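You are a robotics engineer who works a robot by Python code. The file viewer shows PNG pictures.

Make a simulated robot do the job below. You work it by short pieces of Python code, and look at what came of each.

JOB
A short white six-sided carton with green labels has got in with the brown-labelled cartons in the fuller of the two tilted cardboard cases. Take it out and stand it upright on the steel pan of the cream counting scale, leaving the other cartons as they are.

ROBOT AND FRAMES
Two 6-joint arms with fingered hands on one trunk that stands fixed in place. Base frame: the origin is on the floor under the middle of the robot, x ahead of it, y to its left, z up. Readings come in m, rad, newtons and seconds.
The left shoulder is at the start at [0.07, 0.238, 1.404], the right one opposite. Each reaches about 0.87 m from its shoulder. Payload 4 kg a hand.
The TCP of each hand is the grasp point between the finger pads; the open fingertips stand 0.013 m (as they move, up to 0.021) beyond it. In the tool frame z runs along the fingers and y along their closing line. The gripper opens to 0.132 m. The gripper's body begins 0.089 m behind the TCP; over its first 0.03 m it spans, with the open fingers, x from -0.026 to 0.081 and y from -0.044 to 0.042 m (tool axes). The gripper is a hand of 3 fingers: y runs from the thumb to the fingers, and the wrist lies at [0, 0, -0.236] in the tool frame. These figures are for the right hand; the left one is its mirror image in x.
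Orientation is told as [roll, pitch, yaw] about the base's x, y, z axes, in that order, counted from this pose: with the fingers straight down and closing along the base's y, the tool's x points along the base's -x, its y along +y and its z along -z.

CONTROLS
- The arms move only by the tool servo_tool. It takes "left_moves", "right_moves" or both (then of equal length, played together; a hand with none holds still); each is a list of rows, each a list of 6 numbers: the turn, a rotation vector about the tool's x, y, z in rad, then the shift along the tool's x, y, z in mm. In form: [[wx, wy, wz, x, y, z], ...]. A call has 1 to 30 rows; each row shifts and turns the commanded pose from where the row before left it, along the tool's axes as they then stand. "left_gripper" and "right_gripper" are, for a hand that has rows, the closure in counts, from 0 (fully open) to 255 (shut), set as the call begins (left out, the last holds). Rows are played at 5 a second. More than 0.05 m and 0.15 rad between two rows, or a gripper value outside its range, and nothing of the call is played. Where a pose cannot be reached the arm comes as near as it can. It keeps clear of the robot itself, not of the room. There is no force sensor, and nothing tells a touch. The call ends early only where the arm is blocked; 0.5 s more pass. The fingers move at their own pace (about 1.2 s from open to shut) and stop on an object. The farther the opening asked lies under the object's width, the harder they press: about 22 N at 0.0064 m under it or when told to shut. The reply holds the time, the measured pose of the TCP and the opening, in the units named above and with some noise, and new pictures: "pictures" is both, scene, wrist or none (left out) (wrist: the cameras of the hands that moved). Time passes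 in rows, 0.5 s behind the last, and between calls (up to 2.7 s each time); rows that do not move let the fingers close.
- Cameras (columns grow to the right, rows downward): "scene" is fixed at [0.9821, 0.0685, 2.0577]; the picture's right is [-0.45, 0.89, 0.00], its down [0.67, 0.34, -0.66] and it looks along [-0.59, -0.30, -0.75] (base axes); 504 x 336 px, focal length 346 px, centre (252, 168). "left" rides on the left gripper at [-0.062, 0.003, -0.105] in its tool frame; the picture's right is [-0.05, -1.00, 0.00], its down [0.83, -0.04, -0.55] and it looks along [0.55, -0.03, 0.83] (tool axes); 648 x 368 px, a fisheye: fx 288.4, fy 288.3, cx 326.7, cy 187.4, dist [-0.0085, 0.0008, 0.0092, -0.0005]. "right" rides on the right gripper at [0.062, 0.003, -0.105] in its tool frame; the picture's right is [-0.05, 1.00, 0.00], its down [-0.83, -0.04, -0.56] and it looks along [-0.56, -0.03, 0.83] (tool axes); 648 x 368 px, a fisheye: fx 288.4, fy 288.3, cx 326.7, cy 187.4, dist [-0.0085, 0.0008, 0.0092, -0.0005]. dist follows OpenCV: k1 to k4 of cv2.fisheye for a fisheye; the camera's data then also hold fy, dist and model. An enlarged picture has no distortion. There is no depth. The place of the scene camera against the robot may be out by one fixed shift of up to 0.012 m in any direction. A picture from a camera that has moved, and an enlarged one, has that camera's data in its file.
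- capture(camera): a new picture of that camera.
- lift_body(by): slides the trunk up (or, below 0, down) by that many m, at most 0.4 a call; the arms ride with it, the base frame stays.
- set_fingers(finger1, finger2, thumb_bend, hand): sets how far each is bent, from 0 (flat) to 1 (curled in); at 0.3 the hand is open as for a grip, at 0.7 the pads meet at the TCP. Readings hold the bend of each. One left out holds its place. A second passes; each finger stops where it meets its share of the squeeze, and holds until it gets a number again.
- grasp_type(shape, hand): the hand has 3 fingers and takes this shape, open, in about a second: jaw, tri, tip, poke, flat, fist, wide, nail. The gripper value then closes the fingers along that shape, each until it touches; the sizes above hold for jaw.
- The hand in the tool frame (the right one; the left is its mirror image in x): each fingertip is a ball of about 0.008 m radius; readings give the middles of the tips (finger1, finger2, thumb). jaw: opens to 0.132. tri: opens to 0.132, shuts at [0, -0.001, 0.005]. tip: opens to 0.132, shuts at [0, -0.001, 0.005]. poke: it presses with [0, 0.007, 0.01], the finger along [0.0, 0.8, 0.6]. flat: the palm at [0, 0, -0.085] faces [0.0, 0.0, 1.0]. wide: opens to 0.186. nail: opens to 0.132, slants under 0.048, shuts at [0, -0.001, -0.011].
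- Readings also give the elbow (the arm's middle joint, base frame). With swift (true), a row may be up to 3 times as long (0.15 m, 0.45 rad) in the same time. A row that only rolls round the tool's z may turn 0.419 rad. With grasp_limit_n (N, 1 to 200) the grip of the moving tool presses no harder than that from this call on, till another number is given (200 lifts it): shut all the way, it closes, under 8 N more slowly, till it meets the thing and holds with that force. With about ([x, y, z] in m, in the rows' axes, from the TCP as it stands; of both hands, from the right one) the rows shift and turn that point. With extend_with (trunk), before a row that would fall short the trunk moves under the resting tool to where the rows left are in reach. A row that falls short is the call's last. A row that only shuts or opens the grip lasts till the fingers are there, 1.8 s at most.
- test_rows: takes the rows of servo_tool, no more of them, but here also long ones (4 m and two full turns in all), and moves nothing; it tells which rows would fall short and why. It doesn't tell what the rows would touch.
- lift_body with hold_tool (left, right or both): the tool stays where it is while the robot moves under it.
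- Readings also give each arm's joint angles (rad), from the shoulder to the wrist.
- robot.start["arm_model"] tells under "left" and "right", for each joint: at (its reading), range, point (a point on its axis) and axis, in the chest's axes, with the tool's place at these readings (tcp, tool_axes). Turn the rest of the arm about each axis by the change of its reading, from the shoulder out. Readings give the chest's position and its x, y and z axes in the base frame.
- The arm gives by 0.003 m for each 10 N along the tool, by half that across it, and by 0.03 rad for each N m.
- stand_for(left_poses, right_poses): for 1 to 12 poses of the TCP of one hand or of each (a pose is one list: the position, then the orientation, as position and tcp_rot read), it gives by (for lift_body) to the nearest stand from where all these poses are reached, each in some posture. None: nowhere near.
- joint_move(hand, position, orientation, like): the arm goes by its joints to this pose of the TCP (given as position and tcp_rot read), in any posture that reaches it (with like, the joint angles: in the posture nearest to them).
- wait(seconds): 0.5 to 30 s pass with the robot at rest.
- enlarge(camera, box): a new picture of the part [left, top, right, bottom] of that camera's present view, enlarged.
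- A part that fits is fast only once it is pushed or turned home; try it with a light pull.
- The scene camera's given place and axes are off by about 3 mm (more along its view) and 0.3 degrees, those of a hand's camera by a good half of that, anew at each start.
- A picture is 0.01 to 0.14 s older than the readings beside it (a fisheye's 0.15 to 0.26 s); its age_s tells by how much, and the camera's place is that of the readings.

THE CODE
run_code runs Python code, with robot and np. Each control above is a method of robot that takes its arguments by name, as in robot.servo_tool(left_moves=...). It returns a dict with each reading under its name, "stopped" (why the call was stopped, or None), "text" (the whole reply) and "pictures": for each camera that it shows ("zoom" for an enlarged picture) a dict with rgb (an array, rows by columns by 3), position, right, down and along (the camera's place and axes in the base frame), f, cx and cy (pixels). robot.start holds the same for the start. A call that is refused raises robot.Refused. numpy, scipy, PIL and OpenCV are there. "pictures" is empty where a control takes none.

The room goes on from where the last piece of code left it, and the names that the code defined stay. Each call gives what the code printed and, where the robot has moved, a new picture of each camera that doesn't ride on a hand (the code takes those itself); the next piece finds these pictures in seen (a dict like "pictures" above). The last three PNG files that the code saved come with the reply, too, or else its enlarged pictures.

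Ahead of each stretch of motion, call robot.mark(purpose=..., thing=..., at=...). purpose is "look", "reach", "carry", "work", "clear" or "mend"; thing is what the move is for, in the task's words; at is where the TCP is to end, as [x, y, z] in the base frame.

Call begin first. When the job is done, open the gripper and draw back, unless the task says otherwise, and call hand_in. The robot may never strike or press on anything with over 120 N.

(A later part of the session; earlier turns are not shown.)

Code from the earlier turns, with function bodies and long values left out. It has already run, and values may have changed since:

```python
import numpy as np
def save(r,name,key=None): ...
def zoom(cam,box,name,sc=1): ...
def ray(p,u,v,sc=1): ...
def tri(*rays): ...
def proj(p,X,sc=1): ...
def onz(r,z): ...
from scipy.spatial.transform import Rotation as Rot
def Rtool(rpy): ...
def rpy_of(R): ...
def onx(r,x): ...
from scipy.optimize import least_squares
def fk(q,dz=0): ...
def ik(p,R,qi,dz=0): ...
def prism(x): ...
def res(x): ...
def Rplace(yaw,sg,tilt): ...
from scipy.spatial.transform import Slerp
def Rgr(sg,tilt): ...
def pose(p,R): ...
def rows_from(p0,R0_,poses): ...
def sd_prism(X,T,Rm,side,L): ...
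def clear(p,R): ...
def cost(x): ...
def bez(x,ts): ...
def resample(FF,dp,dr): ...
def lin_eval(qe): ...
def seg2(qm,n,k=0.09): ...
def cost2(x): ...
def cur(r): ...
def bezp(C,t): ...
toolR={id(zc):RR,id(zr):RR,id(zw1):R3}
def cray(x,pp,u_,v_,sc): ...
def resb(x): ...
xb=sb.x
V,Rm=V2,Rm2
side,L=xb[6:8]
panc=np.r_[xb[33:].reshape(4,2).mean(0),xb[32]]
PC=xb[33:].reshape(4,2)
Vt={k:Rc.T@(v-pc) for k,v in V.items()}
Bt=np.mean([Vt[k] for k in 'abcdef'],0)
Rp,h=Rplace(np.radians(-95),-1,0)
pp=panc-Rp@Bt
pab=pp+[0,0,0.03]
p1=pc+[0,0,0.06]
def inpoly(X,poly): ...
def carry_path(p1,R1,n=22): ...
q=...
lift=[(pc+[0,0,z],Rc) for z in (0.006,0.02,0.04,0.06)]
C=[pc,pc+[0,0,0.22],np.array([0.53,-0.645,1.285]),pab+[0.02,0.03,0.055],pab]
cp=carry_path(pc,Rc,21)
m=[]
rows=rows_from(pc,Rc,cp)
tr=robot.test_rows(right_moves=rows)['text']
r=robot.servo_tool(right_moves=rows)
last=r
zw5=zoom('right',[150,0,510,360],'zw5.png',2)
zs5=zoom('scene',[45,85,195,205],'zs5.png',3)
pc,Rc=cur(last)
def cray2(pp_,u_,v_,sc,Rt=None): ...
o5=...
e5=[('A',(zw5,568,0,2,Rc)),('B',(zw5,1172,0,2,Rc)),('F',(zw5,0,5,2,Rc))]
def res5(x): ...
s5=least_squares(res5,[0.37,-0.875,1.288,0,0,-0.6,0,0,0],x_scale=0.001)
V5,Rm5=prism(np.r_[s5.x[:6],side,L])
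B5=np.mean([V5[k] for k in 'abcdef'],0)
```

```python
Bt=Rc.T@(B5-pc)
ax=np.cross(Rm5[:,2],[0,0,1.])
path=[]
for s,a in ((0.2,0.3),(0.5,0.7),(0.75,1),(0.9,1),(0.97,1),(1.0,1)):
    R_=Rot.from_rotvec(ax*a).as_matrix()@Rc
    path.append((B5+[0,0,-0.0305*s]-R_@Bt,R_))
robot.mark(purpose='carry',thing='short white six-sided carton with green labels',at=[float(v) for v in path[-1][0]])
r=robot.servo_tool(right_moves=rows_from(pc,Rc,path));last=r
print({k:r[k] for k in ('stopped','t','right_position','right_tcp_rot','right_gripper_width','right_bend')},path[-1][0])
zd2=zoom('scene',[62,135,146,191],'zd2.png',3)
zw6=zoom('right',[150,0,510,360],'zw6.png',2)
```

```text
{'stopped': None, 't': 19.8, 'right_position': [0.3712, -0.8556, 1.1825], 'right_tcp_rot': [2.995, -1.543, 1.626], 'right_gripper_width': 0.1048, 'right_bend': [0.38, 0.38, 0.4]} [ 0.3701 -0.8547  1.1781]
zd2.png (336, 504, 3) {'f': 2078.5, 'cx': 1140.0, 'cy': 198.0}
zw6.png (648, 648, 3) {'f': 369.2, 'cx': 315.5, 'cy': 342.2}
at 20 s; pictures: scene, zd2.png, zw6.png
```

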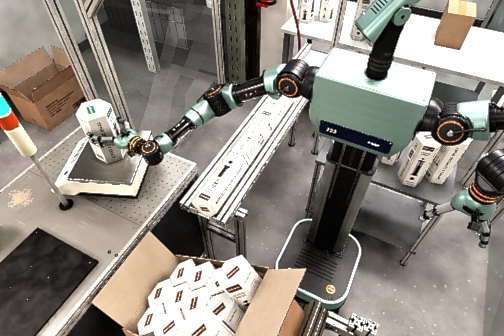

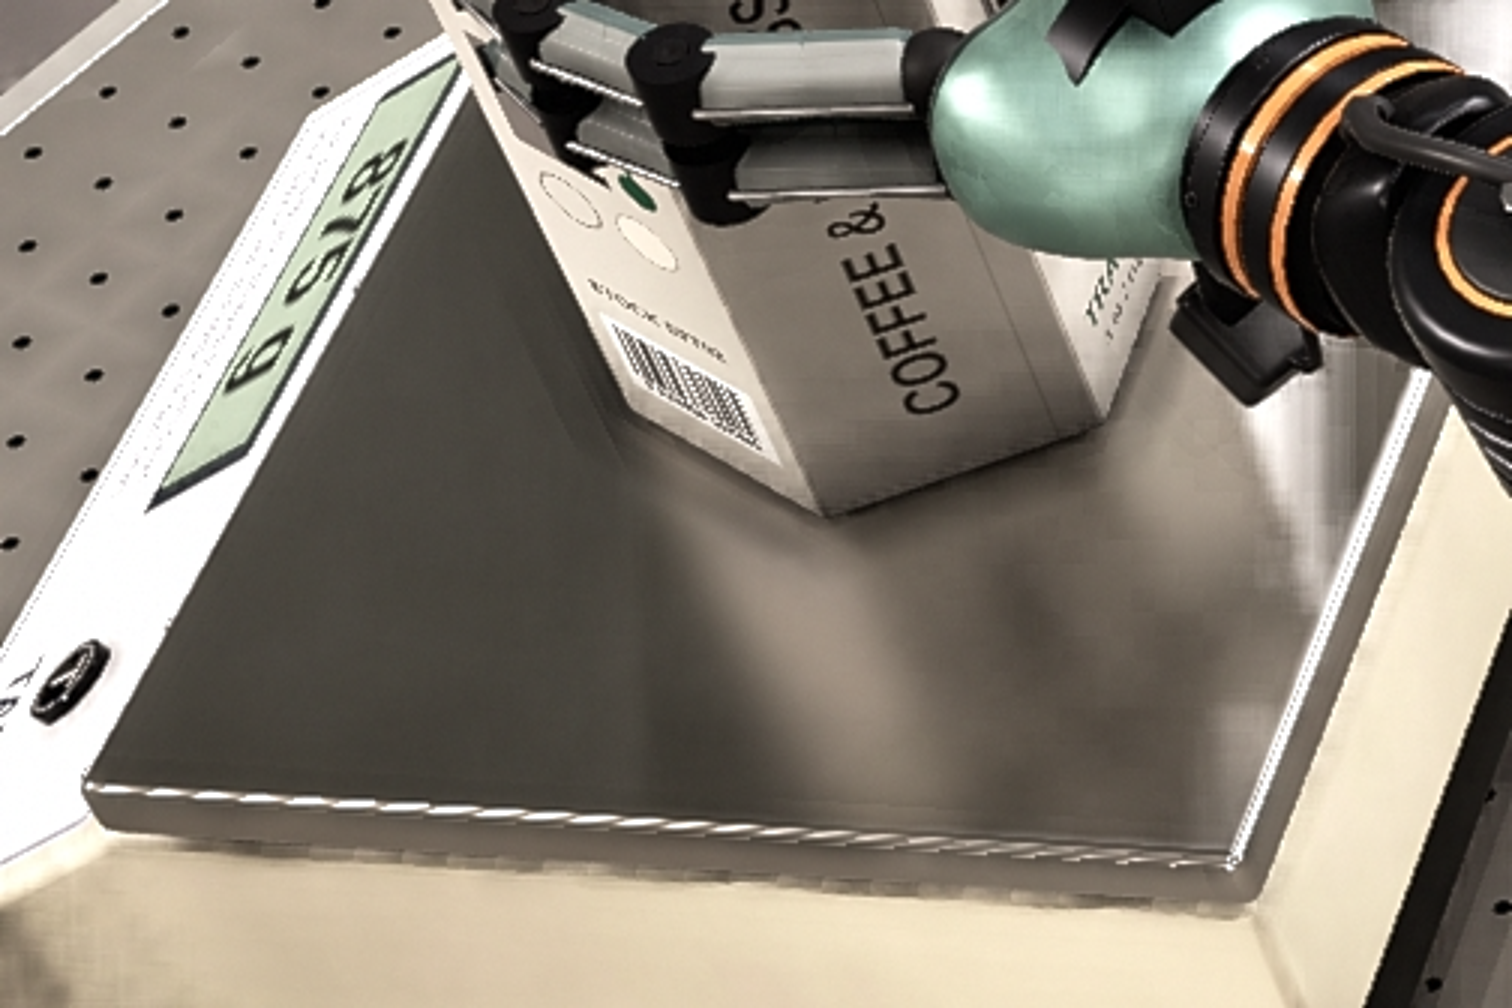

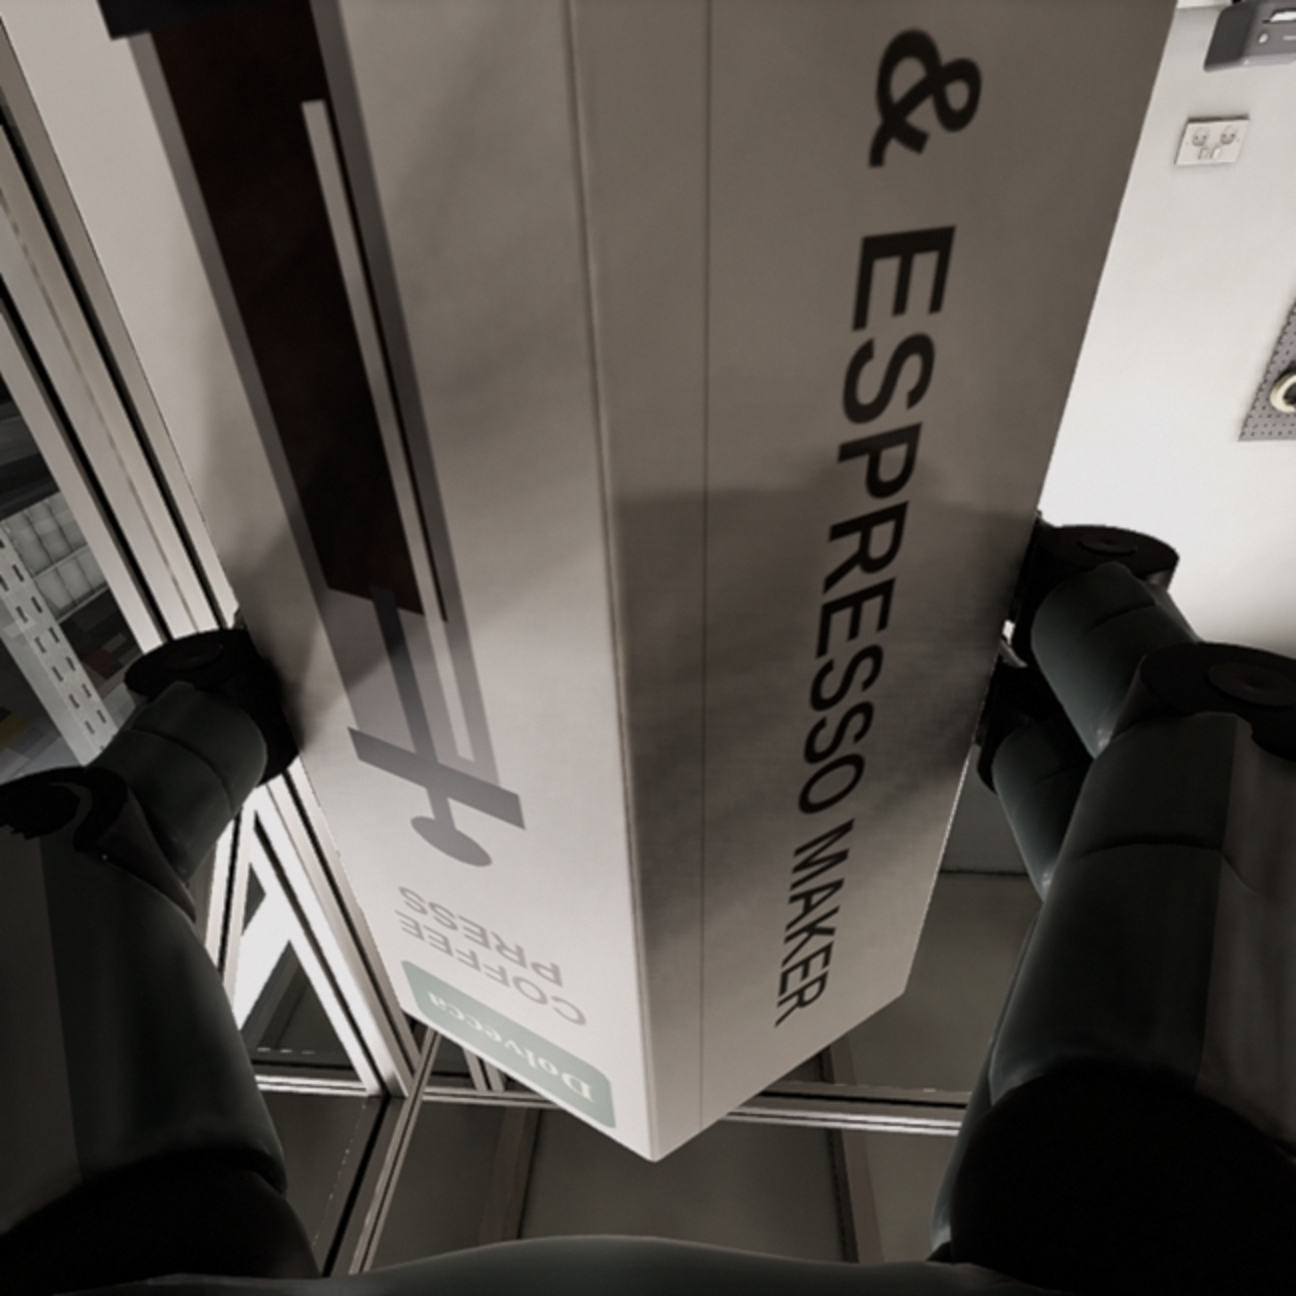

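```python
pc,Rc=cur(last);pcmd,Rcmd=path[-1]
hz=Rcmd[:,2].copy();hz[2]=0;hz/=np.linalg.norm(hz)
back=[(pcmd-hz*d+[0,0,z],Rcmd) for d,z in ((0.008,0.001),(0.028,0.004),(0.055,0.01),(0.085,0.02),(0.11,0.031),(0.125,0.04),(0.13,0.043))]
rows=rows_from(pcmd,Rcmd,back);tr=robot.test_rows(right_moves=rows)['text'];print(tr)
assert tr.startswith('every')
robot.mark(purpose='clear',thing='short white six-sided carton with green labels',at=[float(v) for v in back[-1][0]])
r=robot.servo_tool(right_moves=[[0,0,0,0,0,0]],right_gripper=0);print(r['right_gripper_width'],r['right_position'])
assert r['right_gripper_width']>0.125
r=robot.servo_tool(right_moves=rows);last=r
print({k:r[k] for k in ('stopped','t','right_position','right_gripper_width')})
ze=zoom('scene',[45,85,195,205],'ze.png',3)
zf=zoom('scene',[90,225,320,336],'zf.png',3)
zg=zoom('scene',[62,135,146,191],'zg.png',2)
```

```text
every row is in reach
right fingertips at the last pose, as now bent (base frame): [[0.442, -0.739, 1.208], [0.442, -0.738, 1.232], [0.325, -0.727, 1.219]]
0.131 [0.3704, -0.8569, 1.1766]
{'stopped': None, 't': 23.7, 'right_position': [0.3819, -0.7268, 1.2204], 'right_gripper_width': 0.131}
ze.png (336, 504, 3) {'f': 970.0, 'cx': 621.6, 'cy': 232.4}
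zf.png (336, 504, 3) {'f': 759.1, 'cx': 355.0, 'cy': -32.1}
zg.png (336, 504, 3) {'f': 2078.5, 'cx': 1140.0, 'cy': 198.0}
at 24 s; pictures: scene, ze.png, zf.png, zg.png
```

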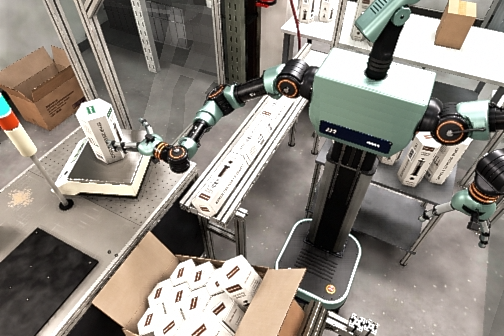

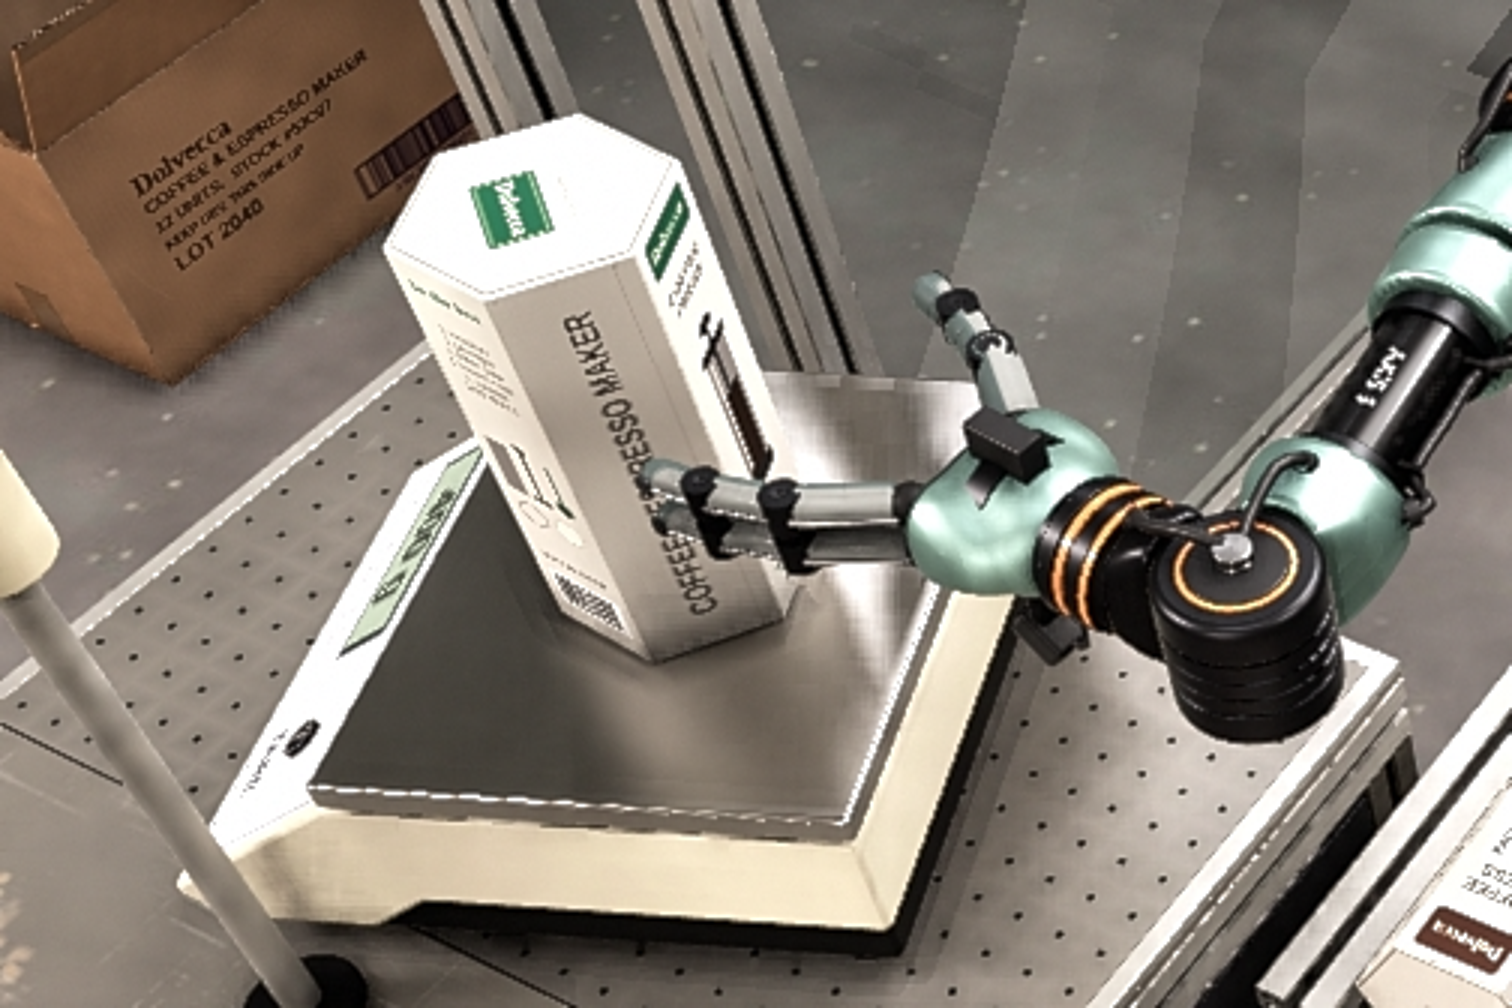

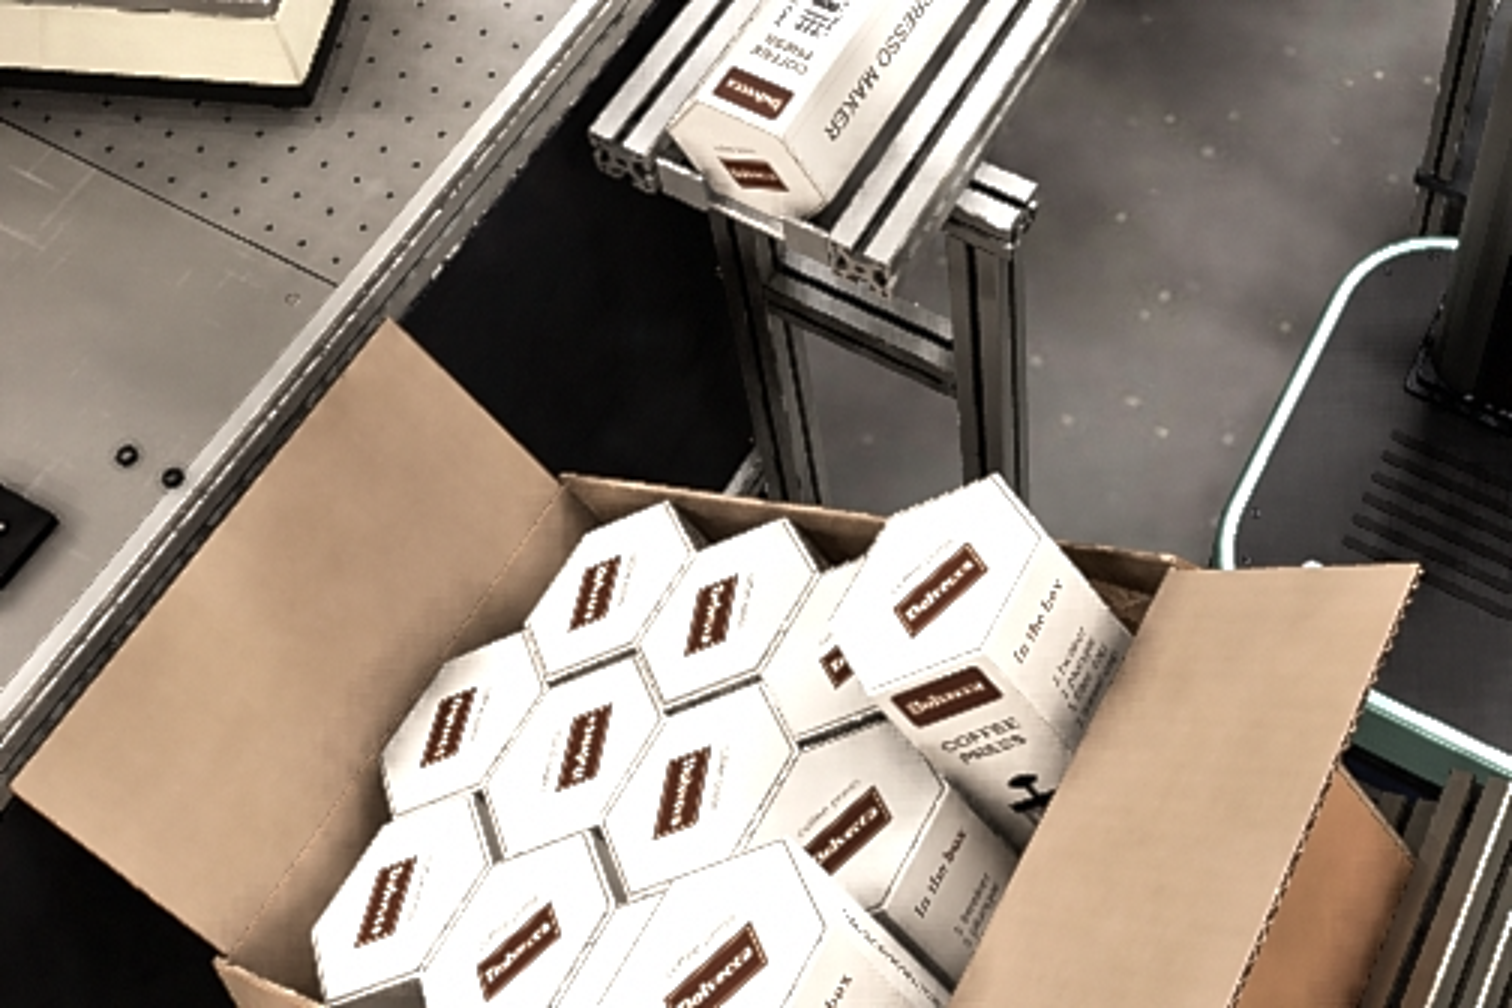

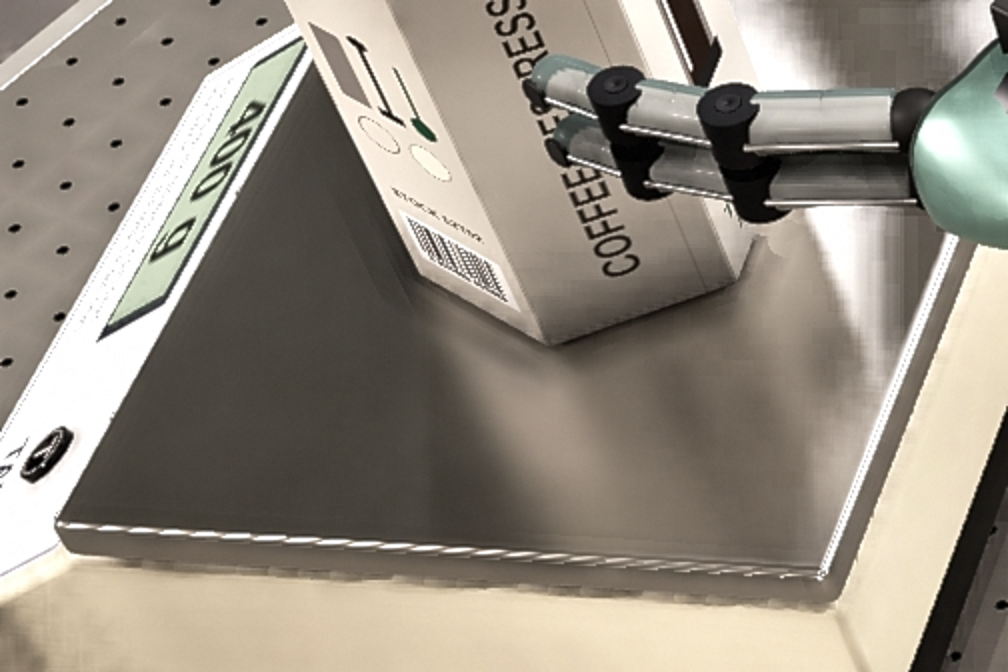

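Request:
hand_in()

```text
Handed in.
```

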